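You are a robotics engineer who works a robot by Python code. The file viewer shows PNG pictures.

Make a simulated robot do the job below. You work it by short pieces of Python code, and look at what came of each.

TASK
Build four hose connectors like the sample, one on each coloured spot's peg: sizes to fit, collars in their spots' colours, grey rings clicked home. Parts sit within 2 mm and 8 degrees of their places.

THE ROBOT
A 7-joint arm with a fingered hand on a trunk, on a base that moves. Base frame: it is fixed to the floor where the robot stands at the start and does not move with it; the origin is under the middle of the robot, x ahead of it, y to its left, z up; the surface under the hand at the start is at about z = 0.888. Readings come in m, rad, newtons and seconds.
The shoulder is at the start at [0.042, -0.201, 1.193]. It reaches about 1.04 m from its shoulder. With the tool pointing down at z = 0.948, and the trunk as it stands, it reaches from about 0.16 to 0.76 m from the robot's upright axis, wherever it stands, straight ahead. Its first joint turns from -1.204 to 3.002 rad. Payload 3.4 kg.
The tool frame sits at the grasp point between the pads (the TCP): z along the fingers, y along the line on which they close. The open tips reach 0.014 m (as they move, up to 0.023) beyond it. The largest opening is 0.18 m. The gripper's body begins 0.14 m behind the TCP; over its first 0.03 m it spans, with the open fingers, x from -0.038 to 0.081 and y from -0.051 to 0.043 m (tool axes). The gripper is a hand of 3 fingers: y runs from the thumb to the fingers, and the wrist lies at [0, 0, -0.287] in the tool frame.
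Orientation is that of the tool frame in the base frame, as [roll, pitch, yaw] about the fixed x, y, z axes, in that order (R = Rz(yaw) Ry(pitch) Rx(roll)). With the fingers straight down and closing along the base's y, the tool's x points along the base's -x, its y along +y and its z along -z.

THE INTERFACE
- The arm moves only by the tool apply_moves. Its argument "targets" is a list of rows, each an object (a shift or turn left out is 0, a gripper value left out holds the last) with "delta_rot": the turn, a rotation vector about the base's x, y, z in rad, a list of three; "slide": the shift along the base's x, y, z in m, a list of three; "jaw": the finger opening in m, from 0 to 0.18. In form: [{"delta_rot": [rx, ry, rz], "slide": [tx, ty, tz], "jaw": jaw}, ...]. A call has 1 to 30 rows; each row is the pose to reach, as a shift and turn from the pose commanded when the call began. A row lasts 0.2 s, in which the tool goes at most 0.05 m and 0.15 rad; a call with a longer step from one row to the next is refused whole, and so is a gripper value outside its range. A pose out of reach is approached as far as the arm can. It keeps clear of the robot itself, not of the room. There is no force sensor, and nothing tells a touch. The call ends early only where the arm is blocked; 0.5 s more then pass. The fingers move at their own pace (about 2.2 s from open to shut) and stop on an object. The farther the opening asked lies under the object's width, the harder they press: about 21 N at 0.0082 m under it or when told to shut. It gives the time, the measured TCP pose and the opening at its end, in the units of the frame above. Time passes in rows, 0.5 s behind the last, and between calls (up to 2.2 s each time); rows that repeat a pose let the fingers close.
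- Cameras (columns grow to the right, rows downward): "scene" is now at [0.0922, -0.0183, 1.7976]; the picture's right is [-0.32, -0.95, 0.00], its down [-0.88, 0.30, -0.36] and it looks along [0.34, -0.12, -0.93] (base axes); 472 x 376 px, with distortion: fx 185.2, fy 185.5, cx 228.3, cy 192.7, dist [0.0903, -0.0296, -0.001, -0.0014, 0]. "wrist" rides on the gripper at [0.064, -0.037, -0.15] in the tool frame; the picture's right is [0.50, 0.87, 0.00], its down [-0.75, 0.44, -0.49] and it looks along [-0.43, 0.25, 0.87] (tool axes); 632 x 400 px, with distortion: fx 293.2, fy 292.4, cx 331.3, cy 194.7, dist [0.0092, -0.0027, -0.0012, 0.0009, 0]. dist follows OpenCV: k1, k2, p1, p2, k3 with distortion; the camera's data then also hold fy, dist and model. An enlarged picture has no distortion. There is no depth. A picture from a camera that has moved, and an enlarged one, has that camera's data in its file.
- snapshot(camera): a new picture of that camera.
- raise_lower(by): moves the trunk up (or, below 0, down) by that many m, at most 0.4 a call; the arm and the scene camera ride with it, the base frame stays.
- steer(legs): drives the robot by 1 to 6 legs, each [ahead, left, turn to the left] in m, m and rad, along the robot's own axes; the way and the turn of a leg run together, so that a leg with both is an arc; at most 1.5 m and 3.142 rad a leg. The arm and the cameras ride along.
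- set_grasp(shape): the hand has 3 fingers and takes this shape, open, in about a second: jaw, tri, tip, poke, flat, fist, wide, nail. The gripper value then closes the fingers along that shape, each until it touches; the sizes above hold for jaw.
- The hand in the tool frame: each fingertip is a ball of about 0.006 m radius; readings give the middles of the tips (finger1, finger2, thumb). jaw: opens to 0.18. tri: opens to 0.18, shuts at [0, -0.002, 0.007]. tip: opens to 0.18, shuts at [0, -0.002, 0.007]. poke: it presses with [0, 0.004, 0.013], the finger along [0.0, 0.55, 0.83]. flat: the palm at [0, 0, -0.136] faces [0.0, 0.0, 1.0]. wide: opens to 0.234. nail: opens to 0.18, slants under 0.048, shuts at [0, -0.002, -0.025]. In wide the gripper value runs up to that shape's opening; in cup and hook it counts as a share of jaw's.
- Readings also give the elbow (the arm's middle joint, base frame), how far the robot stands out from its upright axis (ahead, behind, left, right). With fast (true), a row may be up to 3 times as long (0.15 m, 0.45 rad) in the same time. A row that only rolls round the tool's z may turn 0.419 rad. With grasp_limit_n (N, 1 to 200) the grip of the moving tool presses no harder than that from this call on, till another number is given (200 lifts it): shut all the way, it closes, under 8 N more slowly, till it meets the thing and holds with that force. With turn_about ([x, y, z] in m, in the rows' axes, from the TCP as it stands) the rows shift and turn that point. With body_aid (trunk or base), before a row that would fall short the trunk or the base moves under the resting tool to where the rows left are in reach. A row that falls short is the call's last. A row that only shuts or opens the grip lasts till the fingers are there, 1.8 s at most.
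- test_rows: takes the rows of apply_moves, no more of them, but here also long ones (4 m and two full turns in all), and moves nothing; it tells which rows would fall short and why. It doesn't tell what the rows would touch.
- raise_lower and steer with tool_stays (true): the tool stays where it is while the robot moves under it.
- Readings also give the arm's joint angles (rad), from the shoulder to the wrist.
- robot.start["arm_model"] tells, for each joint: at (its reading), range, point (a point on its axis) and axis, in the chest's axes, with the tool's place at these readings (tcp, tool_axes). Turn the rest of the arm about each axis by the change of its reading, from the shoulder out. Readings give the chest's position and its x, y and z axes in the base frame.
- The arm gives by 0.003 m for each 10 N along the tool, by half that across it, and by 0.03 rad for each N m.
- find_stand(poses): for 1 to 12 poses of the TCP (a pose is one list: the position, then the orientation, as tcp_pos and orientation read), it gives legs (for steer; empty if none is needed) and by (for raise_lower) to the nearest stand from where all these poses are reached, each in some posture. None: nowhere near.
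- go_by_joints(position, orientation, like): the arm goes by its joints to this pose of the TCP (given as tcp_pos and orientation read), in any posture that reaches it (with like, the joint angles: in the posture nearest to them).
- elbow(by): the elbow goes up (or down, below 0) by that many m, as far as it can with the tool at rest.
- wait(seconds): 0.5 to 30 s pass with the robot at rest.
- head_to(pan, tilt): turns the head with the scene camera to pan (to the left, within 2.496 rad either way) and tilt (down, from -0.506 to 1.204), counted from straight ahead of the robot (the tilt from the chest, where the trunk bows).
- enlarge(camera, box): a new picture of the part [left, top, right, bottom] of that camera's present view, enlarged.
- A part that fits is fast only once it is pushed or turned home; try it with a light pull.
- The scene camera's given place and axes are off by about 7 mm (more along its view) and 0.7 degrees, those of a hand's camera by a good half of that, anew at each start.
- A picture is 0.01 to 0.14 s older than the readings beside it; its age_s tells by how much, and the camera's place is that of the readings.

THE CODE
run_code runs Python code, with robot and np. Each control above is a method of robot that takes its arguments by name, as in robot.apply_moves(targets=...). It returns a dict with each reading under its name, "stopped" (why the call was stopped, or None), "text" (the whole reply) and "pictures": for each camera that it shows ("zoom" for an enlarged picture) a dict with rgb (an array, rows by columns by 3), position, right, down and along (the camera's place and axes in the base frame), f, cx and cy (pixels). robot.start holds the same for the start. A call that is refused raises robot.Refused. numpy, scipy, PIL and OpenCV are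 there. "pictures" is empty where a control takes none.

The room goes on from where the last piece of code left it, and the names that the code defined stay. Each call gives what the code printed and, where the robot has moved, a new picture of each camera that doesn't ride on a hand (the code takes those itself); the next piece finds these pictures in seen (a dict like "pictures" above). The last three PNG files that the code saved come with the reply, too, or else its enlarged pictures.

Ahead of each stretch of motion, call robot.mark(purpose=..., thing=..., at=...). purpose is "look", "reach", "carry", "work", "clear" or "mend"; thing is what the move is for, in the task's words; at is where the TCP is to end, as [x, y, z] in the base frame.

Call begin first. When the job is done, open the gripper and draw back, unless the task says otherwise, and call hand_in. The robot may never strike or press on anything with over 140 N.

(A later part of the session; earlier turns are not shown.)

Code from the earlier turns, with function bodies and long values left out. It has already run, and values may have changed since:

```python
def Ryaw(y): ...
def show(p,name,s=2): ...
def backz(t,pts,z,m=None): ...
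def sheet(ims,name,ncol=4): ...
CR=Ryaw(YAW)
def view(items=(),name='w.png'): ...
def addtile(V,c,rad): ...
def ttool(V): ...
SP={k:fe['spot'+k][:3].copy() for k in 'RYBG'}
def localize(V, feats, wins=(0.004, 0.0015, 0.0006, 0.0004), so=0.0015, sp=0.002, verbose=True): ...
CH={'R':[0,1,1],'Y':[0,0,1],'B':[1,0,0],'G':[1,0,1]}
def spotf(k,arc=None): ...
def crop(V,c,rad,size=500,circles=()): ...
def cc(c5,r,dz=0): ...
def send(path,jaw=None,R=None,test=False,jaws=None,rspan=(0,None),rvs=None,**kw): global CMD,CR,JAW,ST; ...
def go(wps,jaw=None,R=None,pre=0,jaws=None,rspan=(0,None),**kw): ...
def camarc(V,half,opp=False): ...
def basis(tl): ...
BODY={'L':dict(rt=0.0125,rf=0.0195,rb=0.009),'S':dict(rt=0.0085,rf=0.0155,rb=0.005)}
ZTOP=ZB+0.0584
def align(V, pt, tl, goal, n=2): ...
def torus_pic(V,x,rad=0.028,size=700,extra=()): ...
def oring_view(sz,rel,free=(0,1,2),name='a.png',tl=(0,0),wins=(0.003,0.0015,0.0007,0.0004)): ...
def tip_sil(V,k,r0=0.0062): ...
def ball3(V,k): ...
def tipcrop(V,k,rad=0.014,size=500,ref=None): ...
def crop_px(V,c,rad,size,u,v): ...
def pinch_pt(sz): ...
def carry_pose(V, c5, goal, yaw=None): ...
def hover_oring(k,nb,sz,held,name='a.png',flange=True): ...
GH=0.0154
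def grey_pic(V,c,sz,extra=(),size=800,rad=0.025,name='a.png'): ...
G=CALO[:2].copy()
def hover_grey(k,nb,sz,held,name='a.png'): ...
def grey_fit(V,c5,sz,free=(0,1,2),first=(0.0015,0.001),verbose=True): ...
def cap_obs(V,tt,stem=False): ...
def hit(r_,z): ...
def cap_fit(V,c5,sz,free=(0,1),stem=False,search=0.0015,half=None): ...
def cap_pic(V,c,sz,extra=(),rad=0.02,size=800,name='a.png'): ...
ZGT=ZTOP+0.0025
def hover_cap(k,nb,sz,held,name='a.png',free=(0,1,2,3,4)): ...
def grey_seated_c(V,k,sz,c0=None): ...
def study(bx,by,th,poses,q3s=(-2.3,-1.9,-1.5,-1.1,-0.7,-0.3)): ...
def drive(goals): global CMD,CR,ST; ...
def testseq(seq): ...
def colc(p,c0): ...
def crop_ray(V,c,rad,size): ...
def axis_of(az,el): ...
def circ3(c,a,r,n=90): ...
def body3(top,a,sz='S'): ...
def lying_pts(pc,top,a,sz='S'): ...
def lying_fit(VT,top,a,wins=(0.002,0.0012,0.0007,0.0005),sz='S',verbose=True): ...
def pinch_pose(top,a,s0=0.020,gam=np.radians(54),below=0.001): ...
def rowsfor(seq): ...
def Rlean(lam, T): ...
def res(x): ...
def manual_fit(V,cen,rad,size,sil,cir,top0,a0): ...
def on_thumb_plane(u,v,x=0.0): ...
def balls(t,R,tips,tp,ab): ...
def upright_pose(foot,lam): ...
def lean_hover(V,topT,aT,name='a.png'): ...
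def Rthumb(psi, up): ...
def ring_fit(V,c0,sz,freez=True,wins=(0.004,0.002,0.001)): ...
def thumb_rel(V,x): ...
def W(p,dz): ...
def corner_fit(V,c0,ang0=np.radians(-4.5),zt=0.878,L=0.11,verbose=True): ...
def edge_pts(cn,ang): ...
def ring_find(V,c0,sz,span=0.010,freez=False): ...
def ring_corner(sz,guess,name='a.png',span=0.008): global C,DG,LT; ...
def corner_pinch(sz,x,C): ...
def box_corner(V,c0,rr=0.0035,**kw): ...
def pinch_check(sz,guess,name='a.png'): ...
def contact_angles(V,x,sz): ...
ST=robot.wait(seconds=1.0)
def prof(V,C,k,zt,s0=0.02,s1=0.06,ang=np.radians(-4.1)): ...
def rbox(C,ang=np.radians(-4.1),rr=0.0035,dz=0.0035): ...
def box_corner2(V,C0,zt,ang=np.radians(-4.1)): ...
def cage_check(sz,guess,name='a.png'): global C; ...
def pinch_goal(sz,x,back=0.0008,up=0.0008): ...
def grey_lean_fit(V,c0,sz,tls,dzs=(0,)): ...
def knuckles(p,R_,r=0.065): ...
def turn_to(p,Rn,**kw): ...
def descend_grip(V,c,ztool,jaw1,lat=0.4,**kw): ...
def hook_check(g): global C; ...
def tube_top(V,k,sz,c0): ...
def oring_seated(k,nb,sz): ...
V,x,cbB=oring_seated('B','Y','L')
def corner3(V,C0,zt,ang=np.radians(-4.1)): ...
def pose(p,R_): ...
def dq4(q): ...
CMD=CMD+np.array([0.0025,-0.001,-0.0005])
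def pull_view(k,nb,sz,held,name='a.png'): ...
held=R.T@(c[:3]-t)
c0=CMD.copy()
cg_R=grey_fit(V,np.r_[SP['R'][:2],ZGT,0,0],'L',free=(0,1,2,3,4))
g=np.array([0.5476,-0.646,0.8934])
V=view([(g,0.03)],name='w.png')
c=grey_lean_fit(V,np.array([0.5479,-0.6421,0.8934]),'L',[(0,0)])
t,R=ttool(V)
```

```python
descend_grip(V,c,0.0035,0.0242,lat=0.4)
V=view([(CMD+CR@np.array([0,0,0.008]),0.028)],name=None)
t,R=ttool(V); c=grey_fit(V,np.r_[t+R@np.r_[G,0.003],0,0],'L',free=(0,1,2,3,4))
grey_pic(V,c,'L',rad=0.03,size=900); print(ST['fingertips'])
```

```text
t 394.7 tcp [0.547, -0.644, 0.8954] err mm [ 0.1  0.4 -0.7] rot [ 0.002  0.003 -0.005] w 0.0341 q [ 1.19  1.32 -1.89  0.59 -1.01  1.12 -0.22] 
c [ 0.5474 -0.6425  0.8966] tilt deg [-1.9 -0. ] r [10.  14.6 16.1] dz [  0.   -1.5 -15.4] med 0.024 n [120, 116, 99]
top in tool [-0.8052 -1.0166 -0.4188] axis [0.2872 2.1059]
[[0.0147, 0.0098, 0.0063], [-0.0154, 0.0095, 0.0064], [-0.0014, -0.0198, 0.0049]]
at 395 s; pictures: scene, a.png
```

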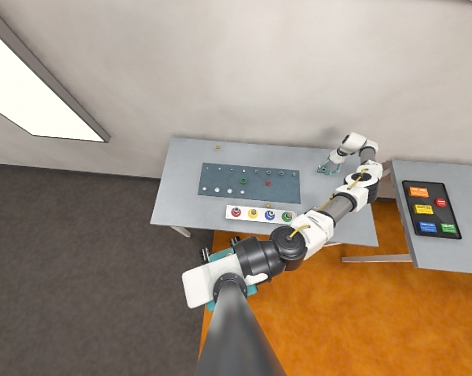

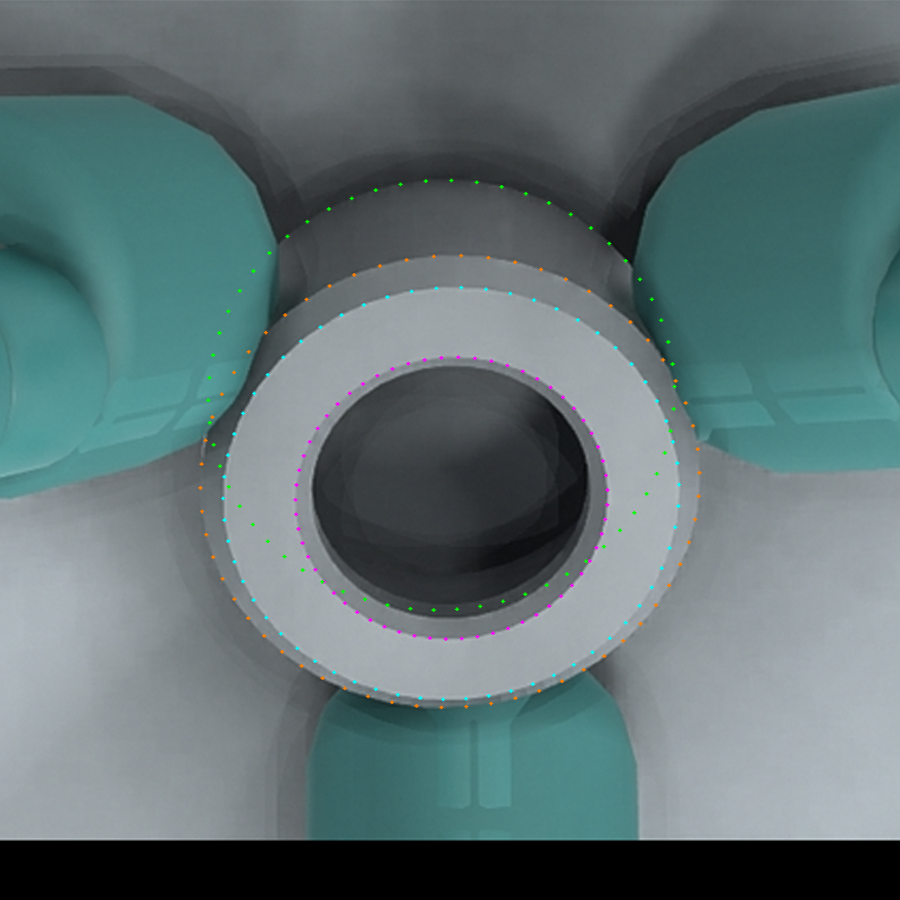

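```python
t,R=ttool(V); held=R.T@(c[:3]-t); print(held,CMD)
p,Rn=carry_pose(V,c,np.r_[cbB[:2],ZTOP+GH+0.006],yaw=1.3); print(p)
robot.mark(purpose='carry',thing='large grey ring to the blue connector',at=[float(a) for a in p-[0,0,0.02]])
go([CMD+[-0.002,0.002,0.045],[0.46,-0.52,0.985],[0.30,-0.31,1.0],p+[0,0,0.016],p],R=Rn,rspan=(2,-4),rc=0.035)
V,c,e=hover_grey('B','Y','L',held)
```

```text
[-0.0008 -0.001  -0.0004] [ 0.5469 -0.6444  0.8961]
[ 0.2369 -0.2805  0.9782]
t 399.3 tcp [0.2365, -0.2809, 0.9766] err mm [-0.4 -0.4 -1.6] rot [ 0.004  0.005 -0.008] w 0.0347 q [ 1.34  1.74 -1.76  2.4  -1.82  1.27  1.3 ] 
dpose [ 1.23  0.16 -1.25 -0.35  0.03  1.06] sd [0.33 0.29 0.3  1.37 1.43 0.71] [(118, 0.046), (68, 0.059)]
tool [ 0.2374 -0.2805  0.9779] cmd [ 0.2369 -0.2805  0.9782]
c [ 0.2396 -0.2801  0.9781] tilt deg [ 1.1 -0.1] r [10.  14.6 16.1] dz [  0.   -1.5 -15.4] med 0.028 n [120, 96, 98]
top in tool [-0.9658 -1.9575 -0.283 ] axis [-0.0032  1.3607]
flange-peg [ 0.1962 -0.1263]
grey bottom - tube top [ 0.9743 -0.0686  5.5113] top - tube top 20.908270353512947
at 399 s; pictures: scene, a.png
```

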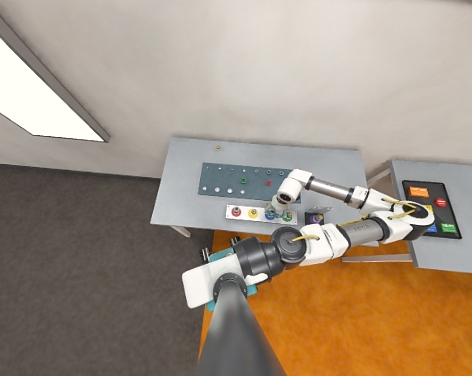

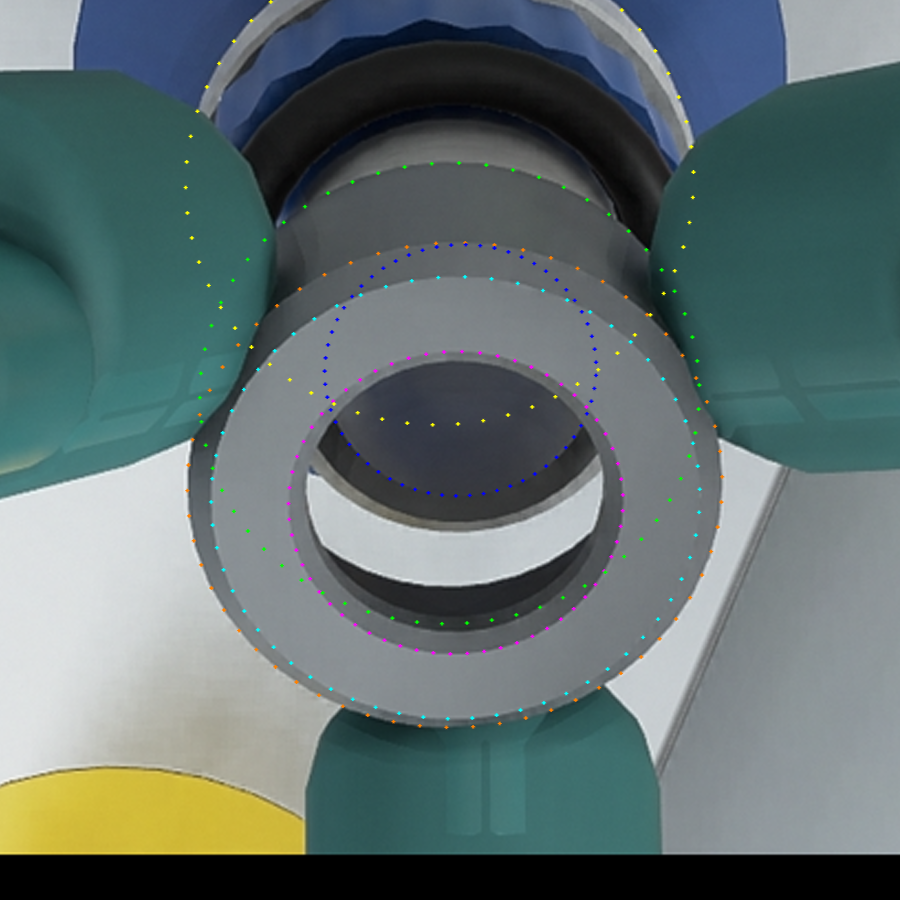

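```python
bot=c[:3]-basis(c[3:])[:,2]*GH
p,Rn=align(V,bot,c[3:],bot-e+[0,0,0.002]); print((p-CMD)*1000)
turn_to(p,Rn)
t,R=ttool(V); held=R.T@(c[:3]-t)
V,c,e=hover_grey('B','Y','L',held)
```

```text
[-1.2739  0.1041 -3.5499]
t 400.2 tcp [0.2353, -0.2812, 0.9744] err mm [-0.3 -0.8 -0.3] rot [ 0.006  0.005 -0.008] w 0.0342 q [ 1.33  1.75 -1.77  2.4  -1.85  1.25  1.31] 
dpose [ 1.18 -2.01 -0.98 -0.96 -0.03  0.15] sd [0.33 0.29 0.31 1.38 1.43 0.72] [(113, 0.045), (65, 0.057)]
tool [ 0.2365 -0.2817  0.9744] cmd [ 0.2356 -0.2804  0.9747]
c [ 0.2389 -0.2816  0.9746] tilt deg [ 0.1 -0.3] r [10.  14.6 16.1] dz [  0.   -1.5 -15.4] med 0.029 n [120, 96, 96]
top in tool [-0.683  -2.2763 -0.2347] axis [0.0366 1.297 ]
flange-peg [ 0.206  -0.1777]
grey bottom - tube top [ 0.5358 -1.4864  1.9635] top - tube top 17.363253770297128
at 400 s; pictures: scene, a.png
```

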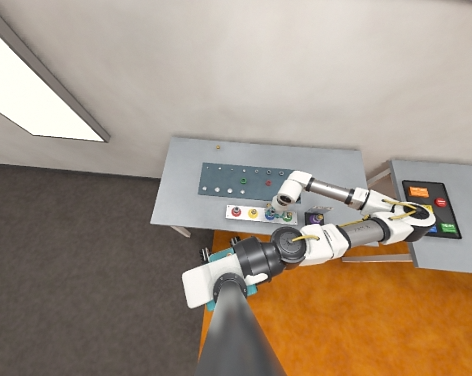

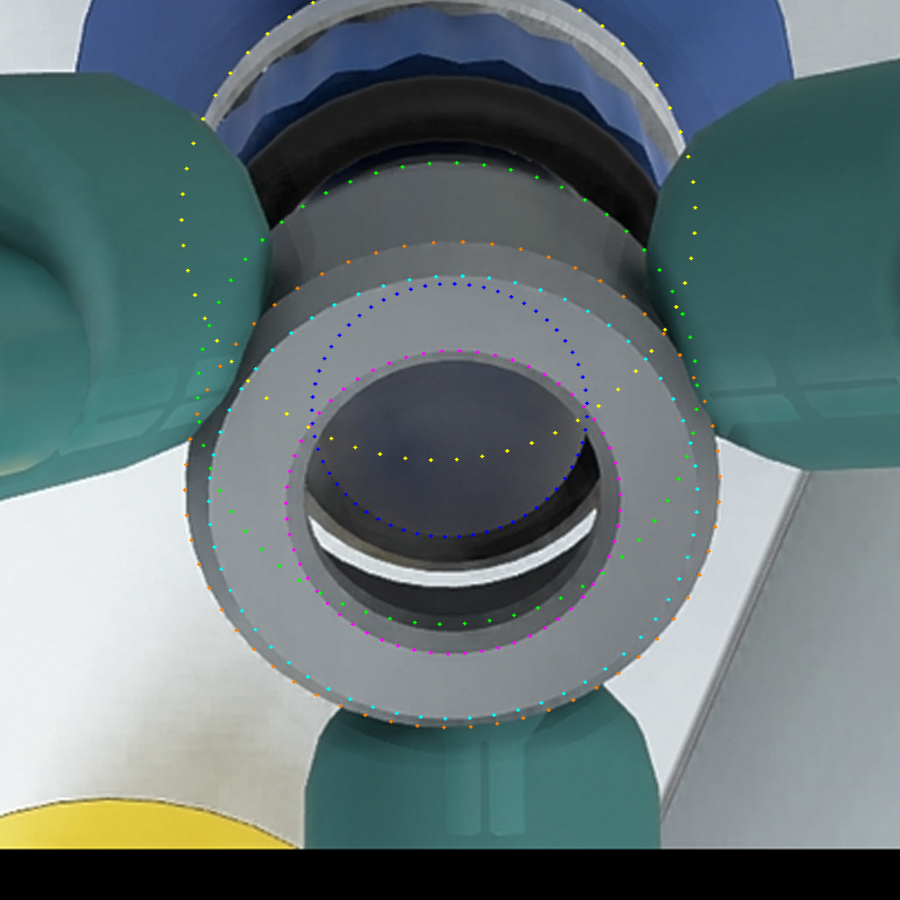

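```python
c0=CMD.copy(); ee=np.array([-e[0],-e[1],0])*0.9
send([c0+ee*0.6+[0,0,-0.0003],c0+ee+[0,0,-0.0007]])
t,R=ttool(V); held=R.T@(c[:3]-t)
V,c,e=hover_grey('B','Y','L',held)
```

```text
t 401.1 tcp [0.2357, -0.2785, 0.9744] err mm [0.5 0.6 0.4] rot [ 0.007  0.007 -0.009] w 0.0342 q [ 1.33  1.74 -1.77  2.41 -1.86  1.25  1.32] 
dpose [ 0.16 -1.29 -0.34 -0.81  0.11 -0.7 ] sd [0.33 0.28 0.31 1.37 1.43 0.72] [(117, 0.046), (64, 0.052)]
tool [ 0.2359 -0.2794  0.9731] cmd [ 0.2352 -0.2791  0.974 ]
c [ 0.2389 -0.2792  0.9732] tilt deg [ 0.3 -0.3] r [10.  14.6 16.1] dz [  0.   -1.5 -15.4] med 0.029 n [120, 96, 97]
top in tool [-1.094  -2.8456 -0.1729] axis [-0.004   1.0461]
flange-peg [ 0.1891 -0.1585]
grey bottom - tube top [0.5522 0.9755 0.641 ] top - tube top 16.040476403480163
at 401 s; pictures: scene, a.png
```

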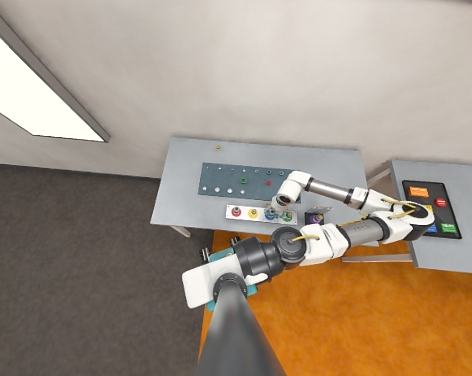

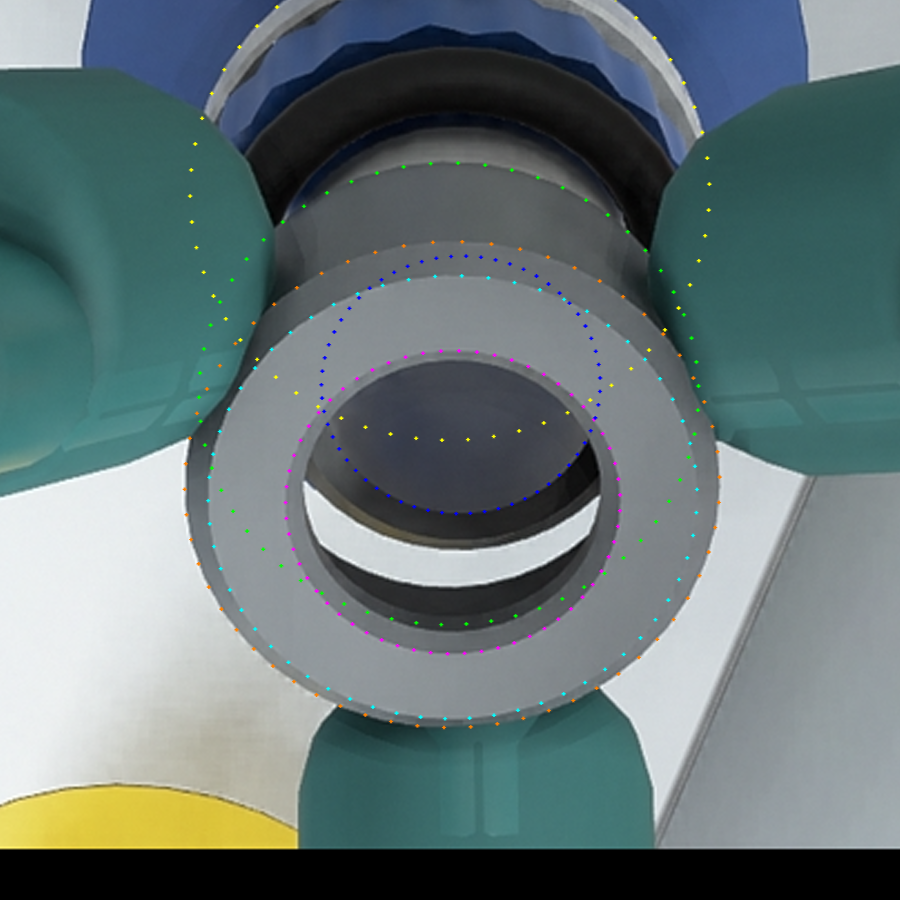

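```python
c0=CMD.copy(); ee=np.array([-0.00055,-0.00065,0])
send([c0+ee,c0+ee+[0,0,-0.001],c0+ee+[0,0,-0.0025],c0+ee+[0,0,-0.0038]])
t,R=ttool(V); held=R.T@(c[:3]-t)
V,c,e=hover_grey('B','Y','L',held)
```

```text
t 402.2 tcp [0.2339, -0.2787, 0.9704] err mm [-0.7  1.   0.2] rot [ 0.007  0.007 -0.009] w 0.0341 q [ 1.32  1.74 -1.78  2.4  -1.86  1.24  1.32] 
dpose [ 0.77 -1.71  0.35 -0.56  0.07  0.36] sd [0.32 0.28 0.31 1.37 1.42 0.73] [(110, 0.044), (62, 0.056)]
tool [ 0.2352 -0.2805  0.9705] cmd [ 0.2346 -0.2797  0.9702]
c [ 0.2393 -0.2811  0.9705] tilt deg [ 2.2 -1.6] r [10.  14.6 16.1] dz [  0.   -1.5 -15.4] med 0.029 n [120, 97, 92]
top in tool [-0.5457 -4.1348 -0.1672] axis [ 0.7901 -1.1032]
flange-peg [ 0.1605 -0.141 ]
grey bottom - tube top [ 0.4565 -0.6534 -2.0706] top - tube top 13.311526573425269
at 402 s; pictures: scene, a.png
```

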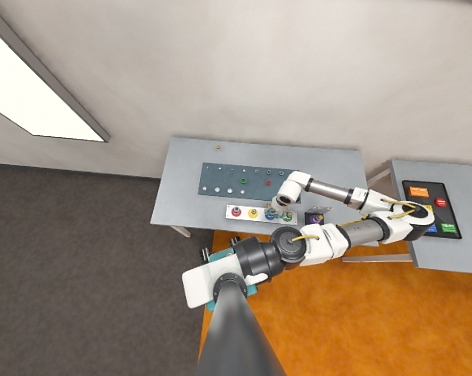

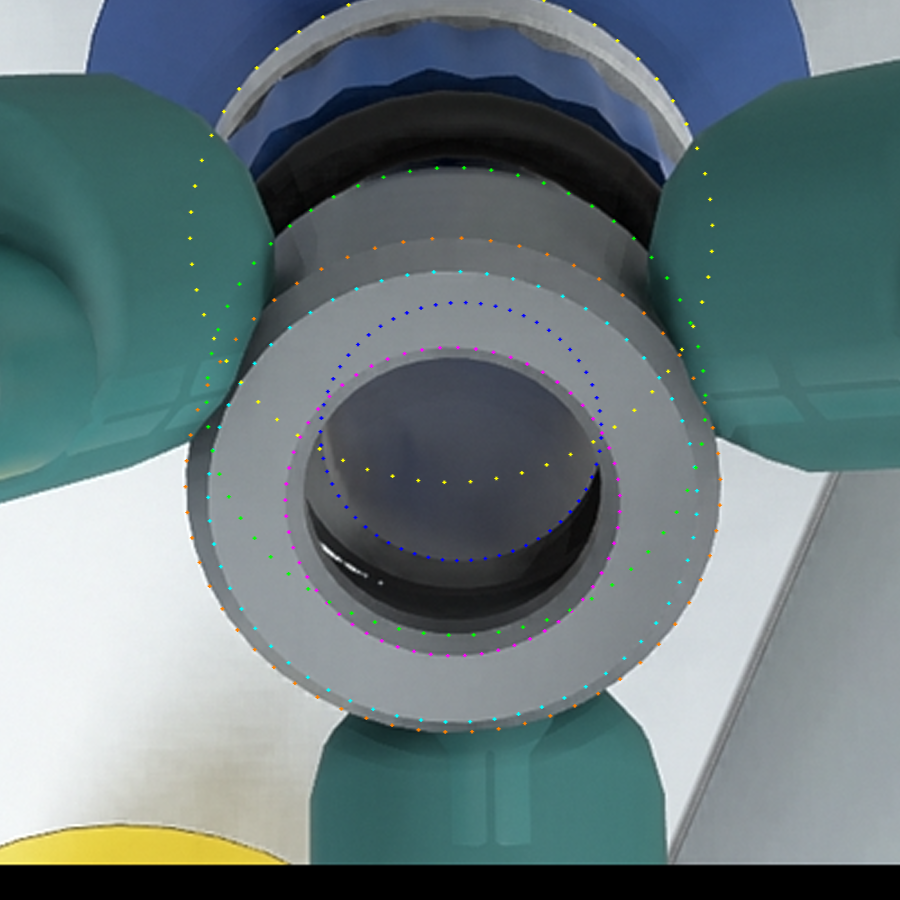

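```python
c0=CMD.copy(); ee=np.array([-0.0009,0.0008,0])
send([c0+ee*0.7,c0+ee+[0,0,-0.001],c0+ee+[0,0,-0.0025],c0+ee+[0,0,-0.004]])
t,R=ttool(V); held=R.T@(c[:3]-t)
V,c,e=hover_grey('B','Y','L',held); print(ST['fingertips'])
```

```text
t 403.4 tcp [0.2342, -0.2783, 0.9664] err mm [0.5 0.6 0.2] rot [ 0.007  0.007 -0.009] w 0.0342 q [ 1.31  1.74 -1.78  2.4  -1.88  1.23  1.33] 
dpose [ 2.34 -1.46 -1.14 -0.62 -0.14 -0.09] sd [0.32 0.27 0.3  1.37 1.43 0.72] [(110, 0.046), (69, 0.058)]
tool [ 0.2339 -0.2797  0.9662] cmd [ 0.2337 -0.2789  0.9662]
c [ 0.2381 -0.2803  0.9662] tilt deg [ 2.3 -1.5] r [10.  14.6 16.1] dz [  0.   -1.5 -15.4] med 0.03 n [120, 96, 97]
top in tool [-0.6081 -4.2135 -0.1564] axis [ 0.7988 -1.1304]
flange-peg [ 0.0738 -0.0845]
grey bottom - tube top [-0.6664  0.064  -6.3518] top - tube top 9.030253778084418
[[0.0159, 0.0073, 0.0058], [-0.0151, 0.0062, 0.0052], [0.0002, -0.0224, 0.0054]]
at 403 s; pictures: scene, a.png
```

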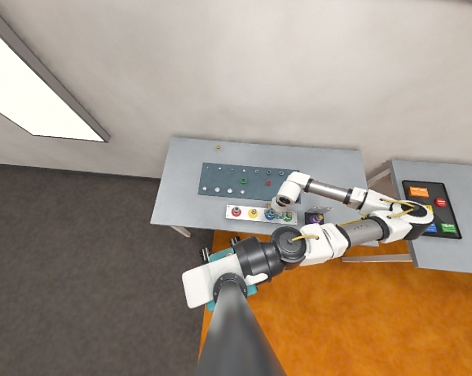

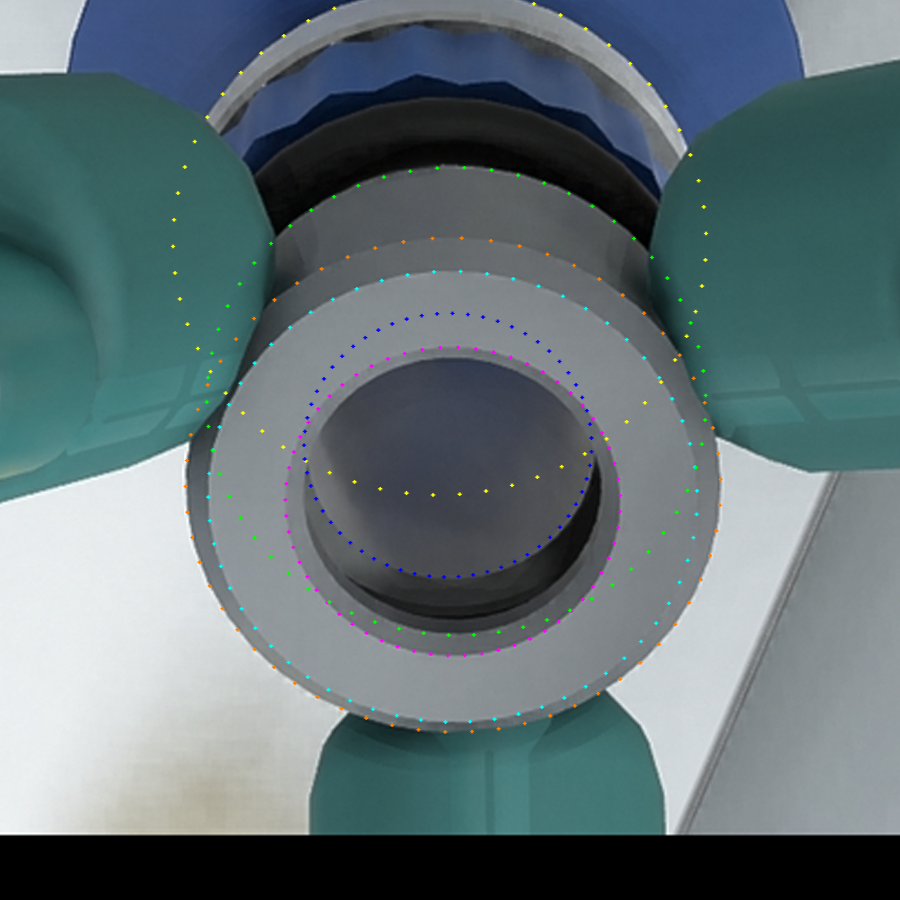

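```python
bot=c[:3]-basis(c[3:])[:,2]*GH; axis=(bot-e)[:2]
p,Rn=align(V,c[:3],c[3:],np.r_[axis,ZTOP+0.0027]); print((p-CMD)*1000)
c0=CMD.copy(); dd=p-c0
send([c0+dd*[0.5,0.5,0.1],c0+dd*[0.9,0.9,0.35],c0+dd*[1,1,0.65],c0+dd*[1,1,0.9],p],R=Rn,rspan=(0,3))
t,R=ttool(V); held=R.T@(c[:3]-t)
V,c,e=hover_grey('B','Y','L',held); print(ST['fingertips'])
```

```text
[ 0.0559  0.3465 -6.5146]
t 404.6 tcp [0.2345, -0.2791, 0.9609] err mm [ 0.7 -0.5  1.2] rot [ 0.007  0.004 -0.011] w 0.0342 q [ 1.3   1.72 -1.79  2.44 -1.96  1.24  1.41] 
dpose [ 1.04 -2.34 -1.06 -0.83 -0.05  0.75] sd [0.31 0.27 0.31 1.4  1.43 0.75] [(100, 0.042), (58, 0.054)]
tool [ 0.2341 -0.2795  0.9607] cmd [ 0.2338 -0.2786  0.9597]
c [ 0.2383 -0.2799  0.9611] tilt deg [ 0.1 -0. ] r [10.  14.6 16.1] dz [  0.   -1.5 -15.4] med 0.031 n [120, 103, 97]
top in tool [-0.7103 -4.1742 -0.2745] axis [ 0.6274 -1.1912]
flange-peg [ 0.2111 -0.1542]
grey bottom - tube top [ -0.0206   0.1033 -11.5067] top - tube top 3.893241377867951
[[0.0159, 0.0073, 0.0058], [-0.0151, 0.0062, 0.0052], [0.0002, -0.0224, 0.0054]]
at 405 s; pictures: scene, a.png
```

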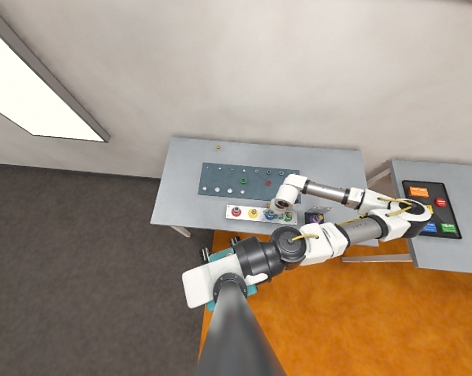

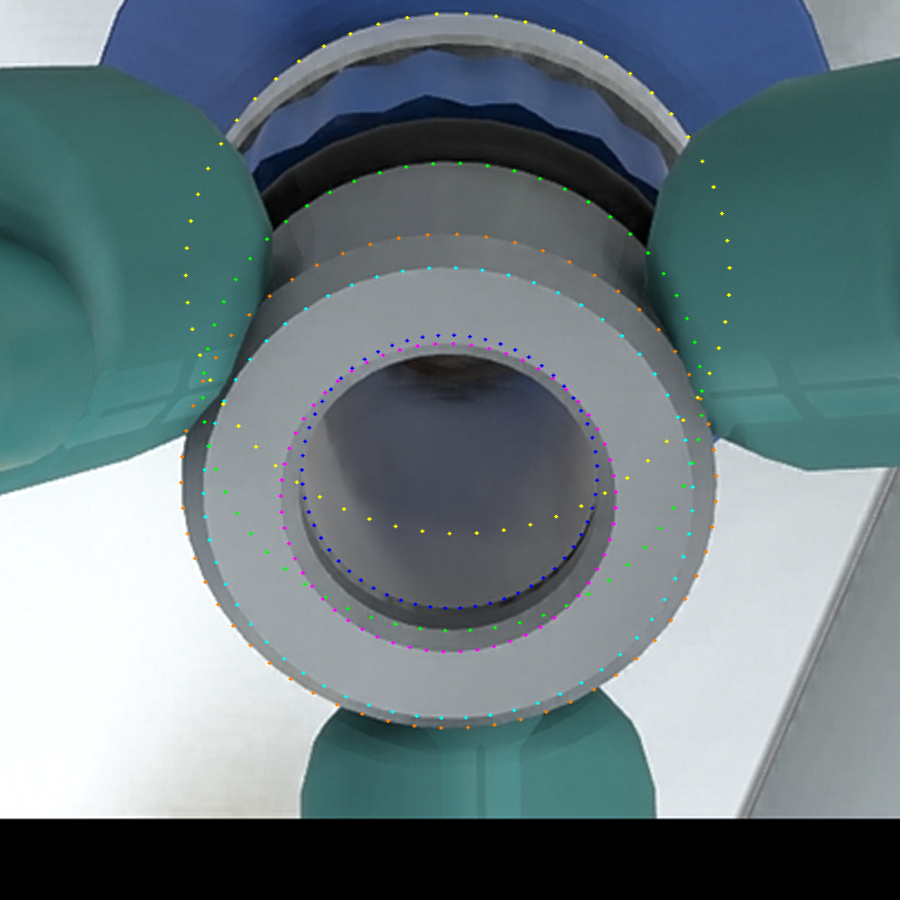

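```python
robot.mark(purpose='work',thing='large grey ring on the blue connector (press home)',at=[float(a) for a in CMD-[0,0,0.0075]])
c0=CMD.copy(); im0=crop(V,c[:3]+CR@np.array([-0.007,0.004,0]),0.008,600)
send([c0-[0,0,0.002],c0-[0,0,0.0045],c0-[0,0,0.0065],c0-[0,0,0.0075]])
t,R=ttool(V); held=R.T@(c[:3]-t)
V,c,e=hover_grey('B','Y','L',held-[0,0,0.001])
sheet([im0,crop(V,c[:3]+CR@np.array([-0.007,0.004,0]),0.008,600)],'b.png',2)
```

```text
t 405.6 tcp [0.2338, -0.279, 0.9585] err mm [ 0.  -0.4  6.3] rot [ 0.005  0.004 -0.01 ] w 0.0344 q [ 1.3   1.71 -1.79  2.43 -1.97  1.23  1.41] 
dpose [ 1.59 -1.69 -0.3  -0.56 -0.11  1.06] sd [0.31 0.27 0.3  1.4  1.44 0.76] [(99, 0.044), (54, 0.058)]
tool [ 0.2343 -0.2788  0.958 ] cmd [ 0.2338 -0.2786  0.9522]
c [ 0.2385 -0.2794  0.9601] tilt deg [0.1 0. ] r [10.  14.6 16.1] dz [  0.   -1.5 -15.4] med 0.024 n [120, 107, 102]
top in tool [-0.5153 -4.2429 -1.985 ] axis [ 0.5716 -1.34  ]
flange-peg [0.4071 0.2819]
grey bottom - tube top [ -0.0235   0.1652 -12.4852] top - tube top 2.9147377189755463
at 406 s; pictures: scene, a.png, b.png
```

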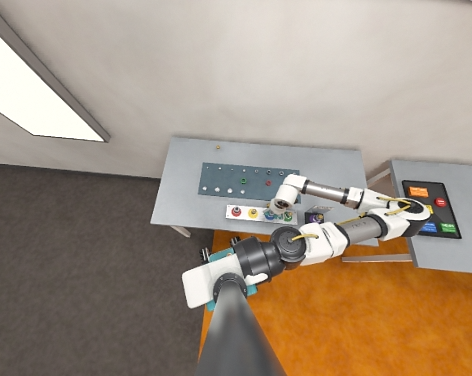

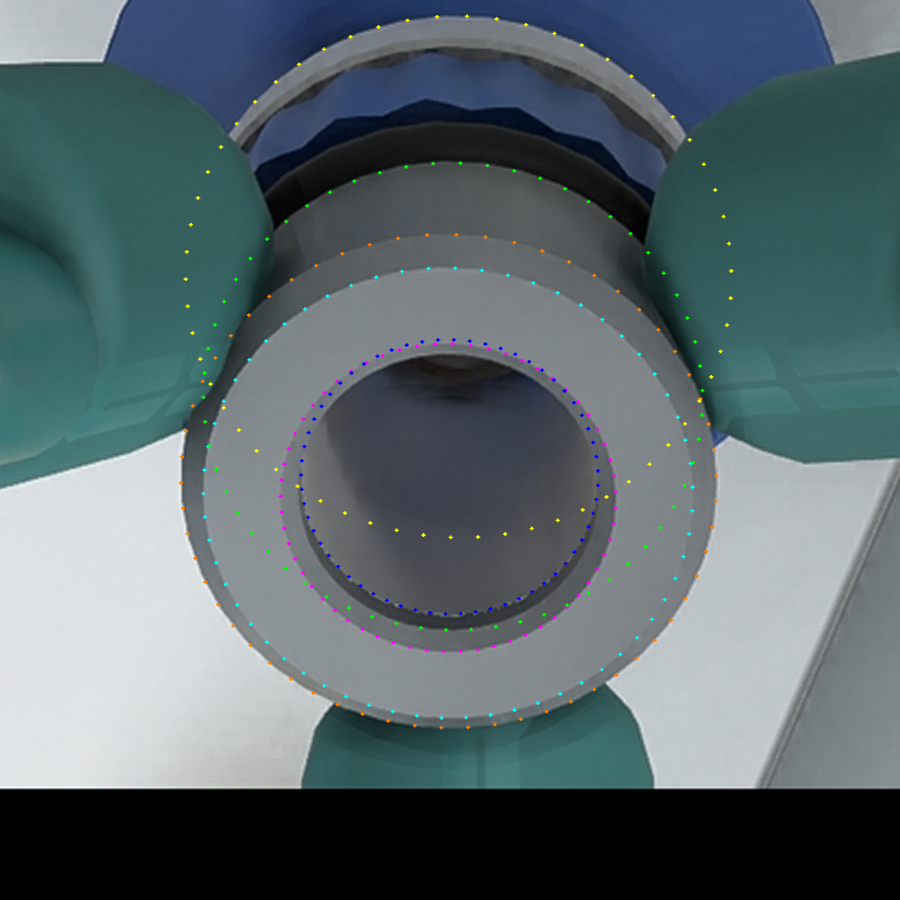

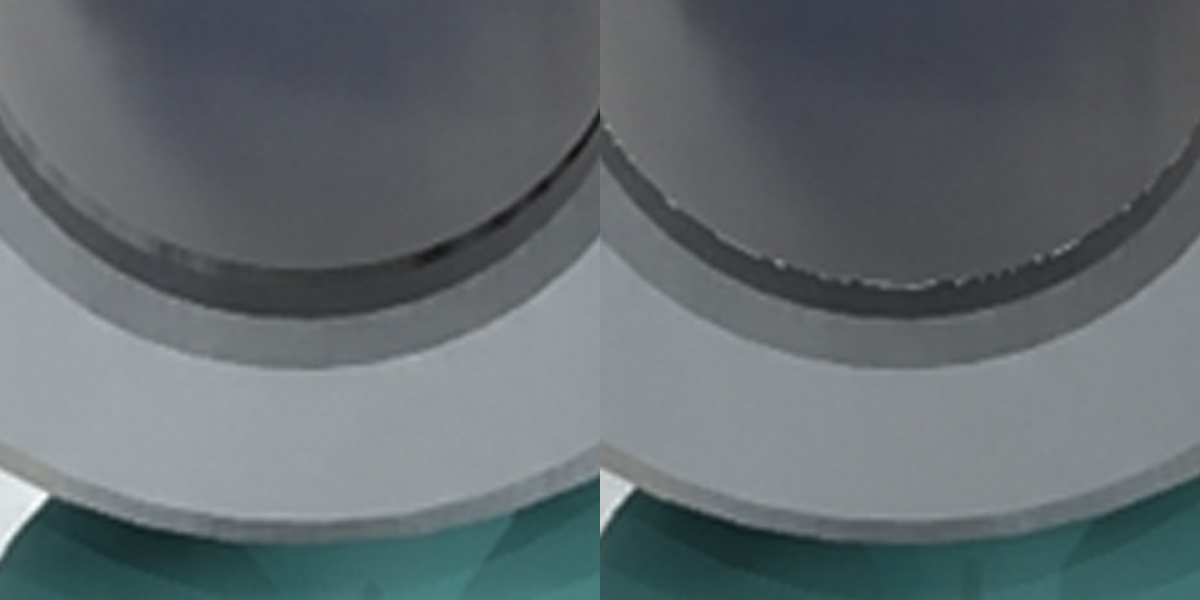

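```python
robot.mark(purpose='work',thing='large grey ring on the blue connector (light pull check)',at=[float(a) for a in CMD+[0,0,0.012]])
t,R=ttool(V); held=R.T@(c[:3]-t); c0=CMD.copy()
send([c0+[0,0,0.003],c0+[0,0,0.007],c0+[0,0,0.0105],c0+[0,0,0.012]])
V,c=pull_view('B','Y','L',held+[0,0,0.0012])
```

```text
t 406.8 tcp [0.2335, -0.2805, 0.963] err mm [-0.3 -1.9 -1.2] rot [ 0.007  0.005 -0.008] w 0.0344 q [ 1.3   1.72 -1.78  2.44 -1.95  1.24  1.4 ] 
dpose [-0.03 -1.63 -1.31 -0.75  0.11  0.46] sd [0.32 0.28 0.31 1.41 1.44 0.79] [(100, 0.044), (51, 0.052)]
c [ 0.2385 -0.2802  0.9633] tilt deg [0.4 0.2] r [10.  14.6 16.1] dz [  0.   -1.5 -15.4] med 0.037 n [119, 101, 95]
top in tool [-0.8431 -4.2811 -0.2737] axis [ 0.153  -1.4771]
grey top - seated tube top 6.129414925833632
at 407 s; pictures: scene, a.png
```

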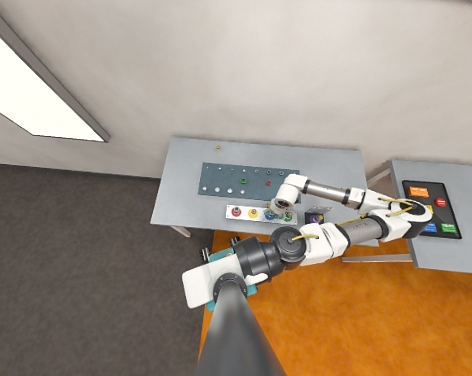

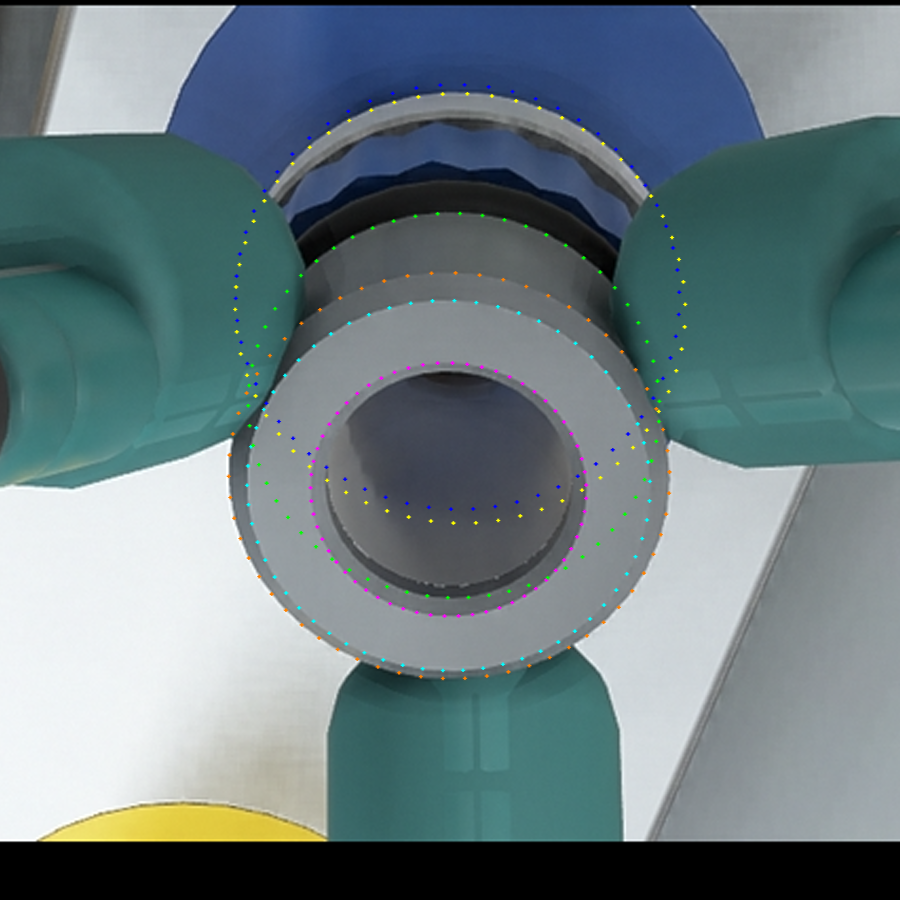

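```python
robot.mark(purpose='work',thing='blue connector (set back on its peg)',at=[float(a) for a in CMD-[0,0,0.0037]])
c0=CMD.copy()
send([c0-[0,0,0.002],c0-[0,0,0.0032],c0-[0,0,0.0037]])
robot.mark(purpose='clear',thing='large grey ring on the blue connector',at=[float(a) for a in CMD])
send([CMD.copy()],jaw=0.05)
V=view([(SP['B']+[0,0,0.045],0.036),(SP['B'],0.04),(SP['Y'],0.04)],name=None)
localize(V,[(SP['B'],0.030,dict(pol=1,chan=CH['B'],arc=camarc(V,110)),0.0003),spotf('Y')])
cg_B=grey_fit(V,np.r_[SP['B'][:2],ZGT,0,0],'L',free=(0,1,2,3,4))
print((cg_B[:3]-np.r_[SP['B'][:2],ZTOP])*1000)
grey_pic(V,cg_B,'L',[(np.r_[cg_B[:2],ZTOP-0.0347],BODY['L']['rf'])],rad=0.034,size=900,name='b.png')
gB=np.array([0.2985,-0.276,0.878])
tl=addtile(V,gB+[0,0,0.01],0.04); sheet([crop(V,gB+[0,0,0.01],0.04,900,[(gB,0.0084),(gB+[0,0,0.021],0.011)])],'a.png',1); show(V['full'],'w.png')
```

```text
t 407.6 tcp [0.2335, -0.2787, 0.9616] err mm [-0.3 -0.1  1.1] rot [ 0.007  0.007 -0.008] w 0.0343 q [ 1.3   1.72 -1.78  2.43 -1.96  1.24  1.41] 
t 408.9 tcp [0.2337, -0.2788, 0.9615] err mm [-0.1 -0.2  1. ] rot [ 0.007  0.005 -0.008] w 0.0492 q [ 1.3   1.72 -1.78  2.43 -1.96  1.24  1.41] 
dpose [ 0.67 -1.58  0.97 -0.38  0.09  1.46] sd [0.32 0.28 0.3  1.39 1.43 0.78] [(84, 0.044), (66, 0.057)]
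c [ 0.2383 -0.2801  0.9601] tilt deg [-0.2 -0. ] r [10.  14.6 16.1] dz [  0.   -1.5 -15.4] med 0.037 n [112, 113, 114]
top in tool [ 0.1608 -3.502   0.5538] axis [ 0.7006 -0.9494]
[ 0.2122 -0.2002  2.9244]
at 409 s; pictures: scene, b.png, a.png, w.png
```

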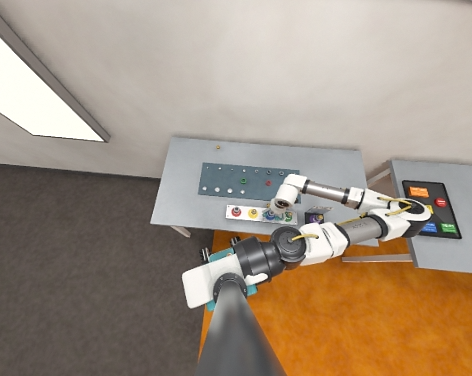

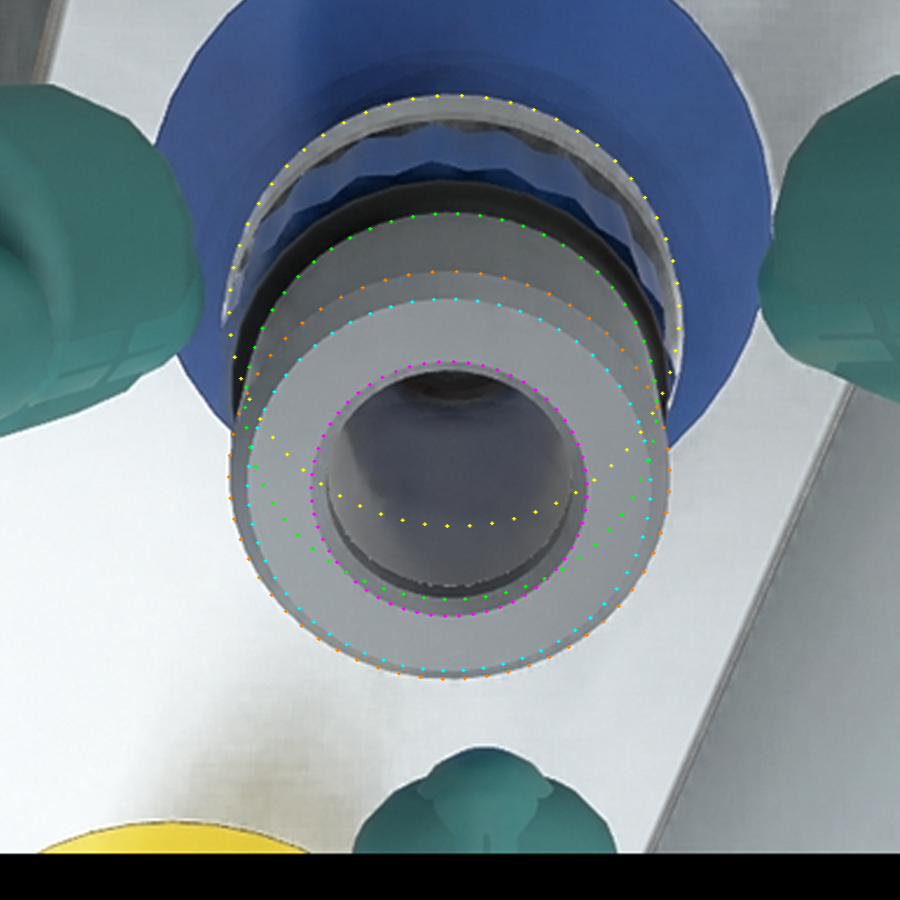

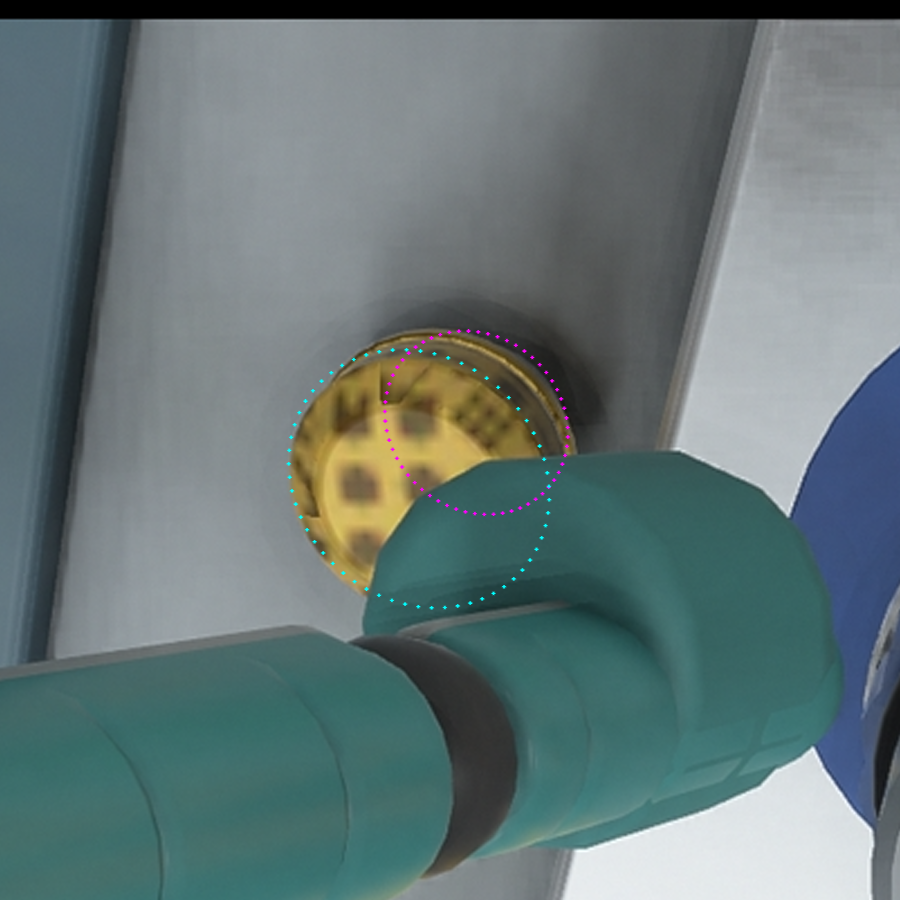

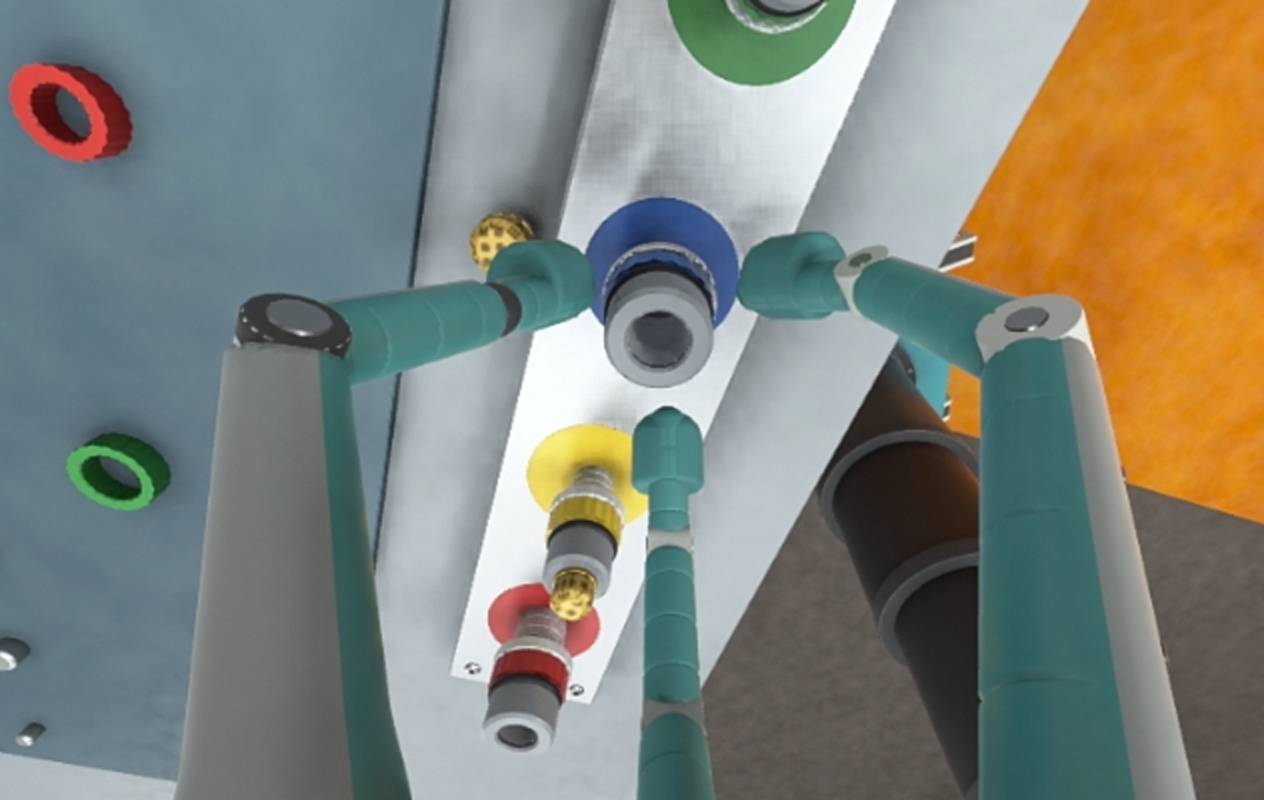

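```python
E=backz(V['full'],np.array([[583,115],[558,235],[487,527]])/2,0.8988); print(E)
nb_=np.array([np.cos(np.radians(-4.1)),np.sin(np.radians(-4.1))]); print('cap centre to board edge',(gB[:2]-E[:,:2])@nb_*1000)
robot.mark(purpose='reach',thing='large brass cap',at=[0.2985,-0.2755,0.905])
go([CMD+[0.003,0,0.028],[0.2985,-0.2755,0.99],[0.2985,-0.2755,0.938]],R=Ryaw(1.5),rspan=(1,-2),jaws=[None]*4+[0.034]*30,rc=0.018,vmax=0.03,acc=0.01)
V=view([(gB+[0,0,0.01],0.028),(gB,0.06)],name='w.png')
c=cap_fit(V,np.r_[0.2985,-0.2755,0.878,0,0],'L',free=(0,1,2),search=0.002)
cap_pic(V,c,'L',rad=0.035,size=900)
```

```text
[[ 0.277  -0.3287  0.8988]
 [ 0.2787 -0.2868  0.8988]
 [ 0.2893 -0.1401  0.8988]]
cap centre to board edge [17.7058 19.0153 18.9212]
t 411.1 tcp [0.2973, -0.2769, 0.9368] err mm [-1.2 -1.4 -1.2] rot [ 0.     0.007 -0.008] w 0.0345 q [ 1.25  1.6  -1.73  2.22 -1.86  1.19  1.09] 
c [ 0.2967 -0.2749  0.8773] tilt deg [0. 0.] r [ 8.4 11.5 11. ] dz [ 0. 11. 21.] med 0.058 n [100, 120, 50]
foot in tool [-0.509   0.0439 59.6657] axis [-0.1489  0.5225]
at 411 s; pictures: scene, w.png, a.png
```

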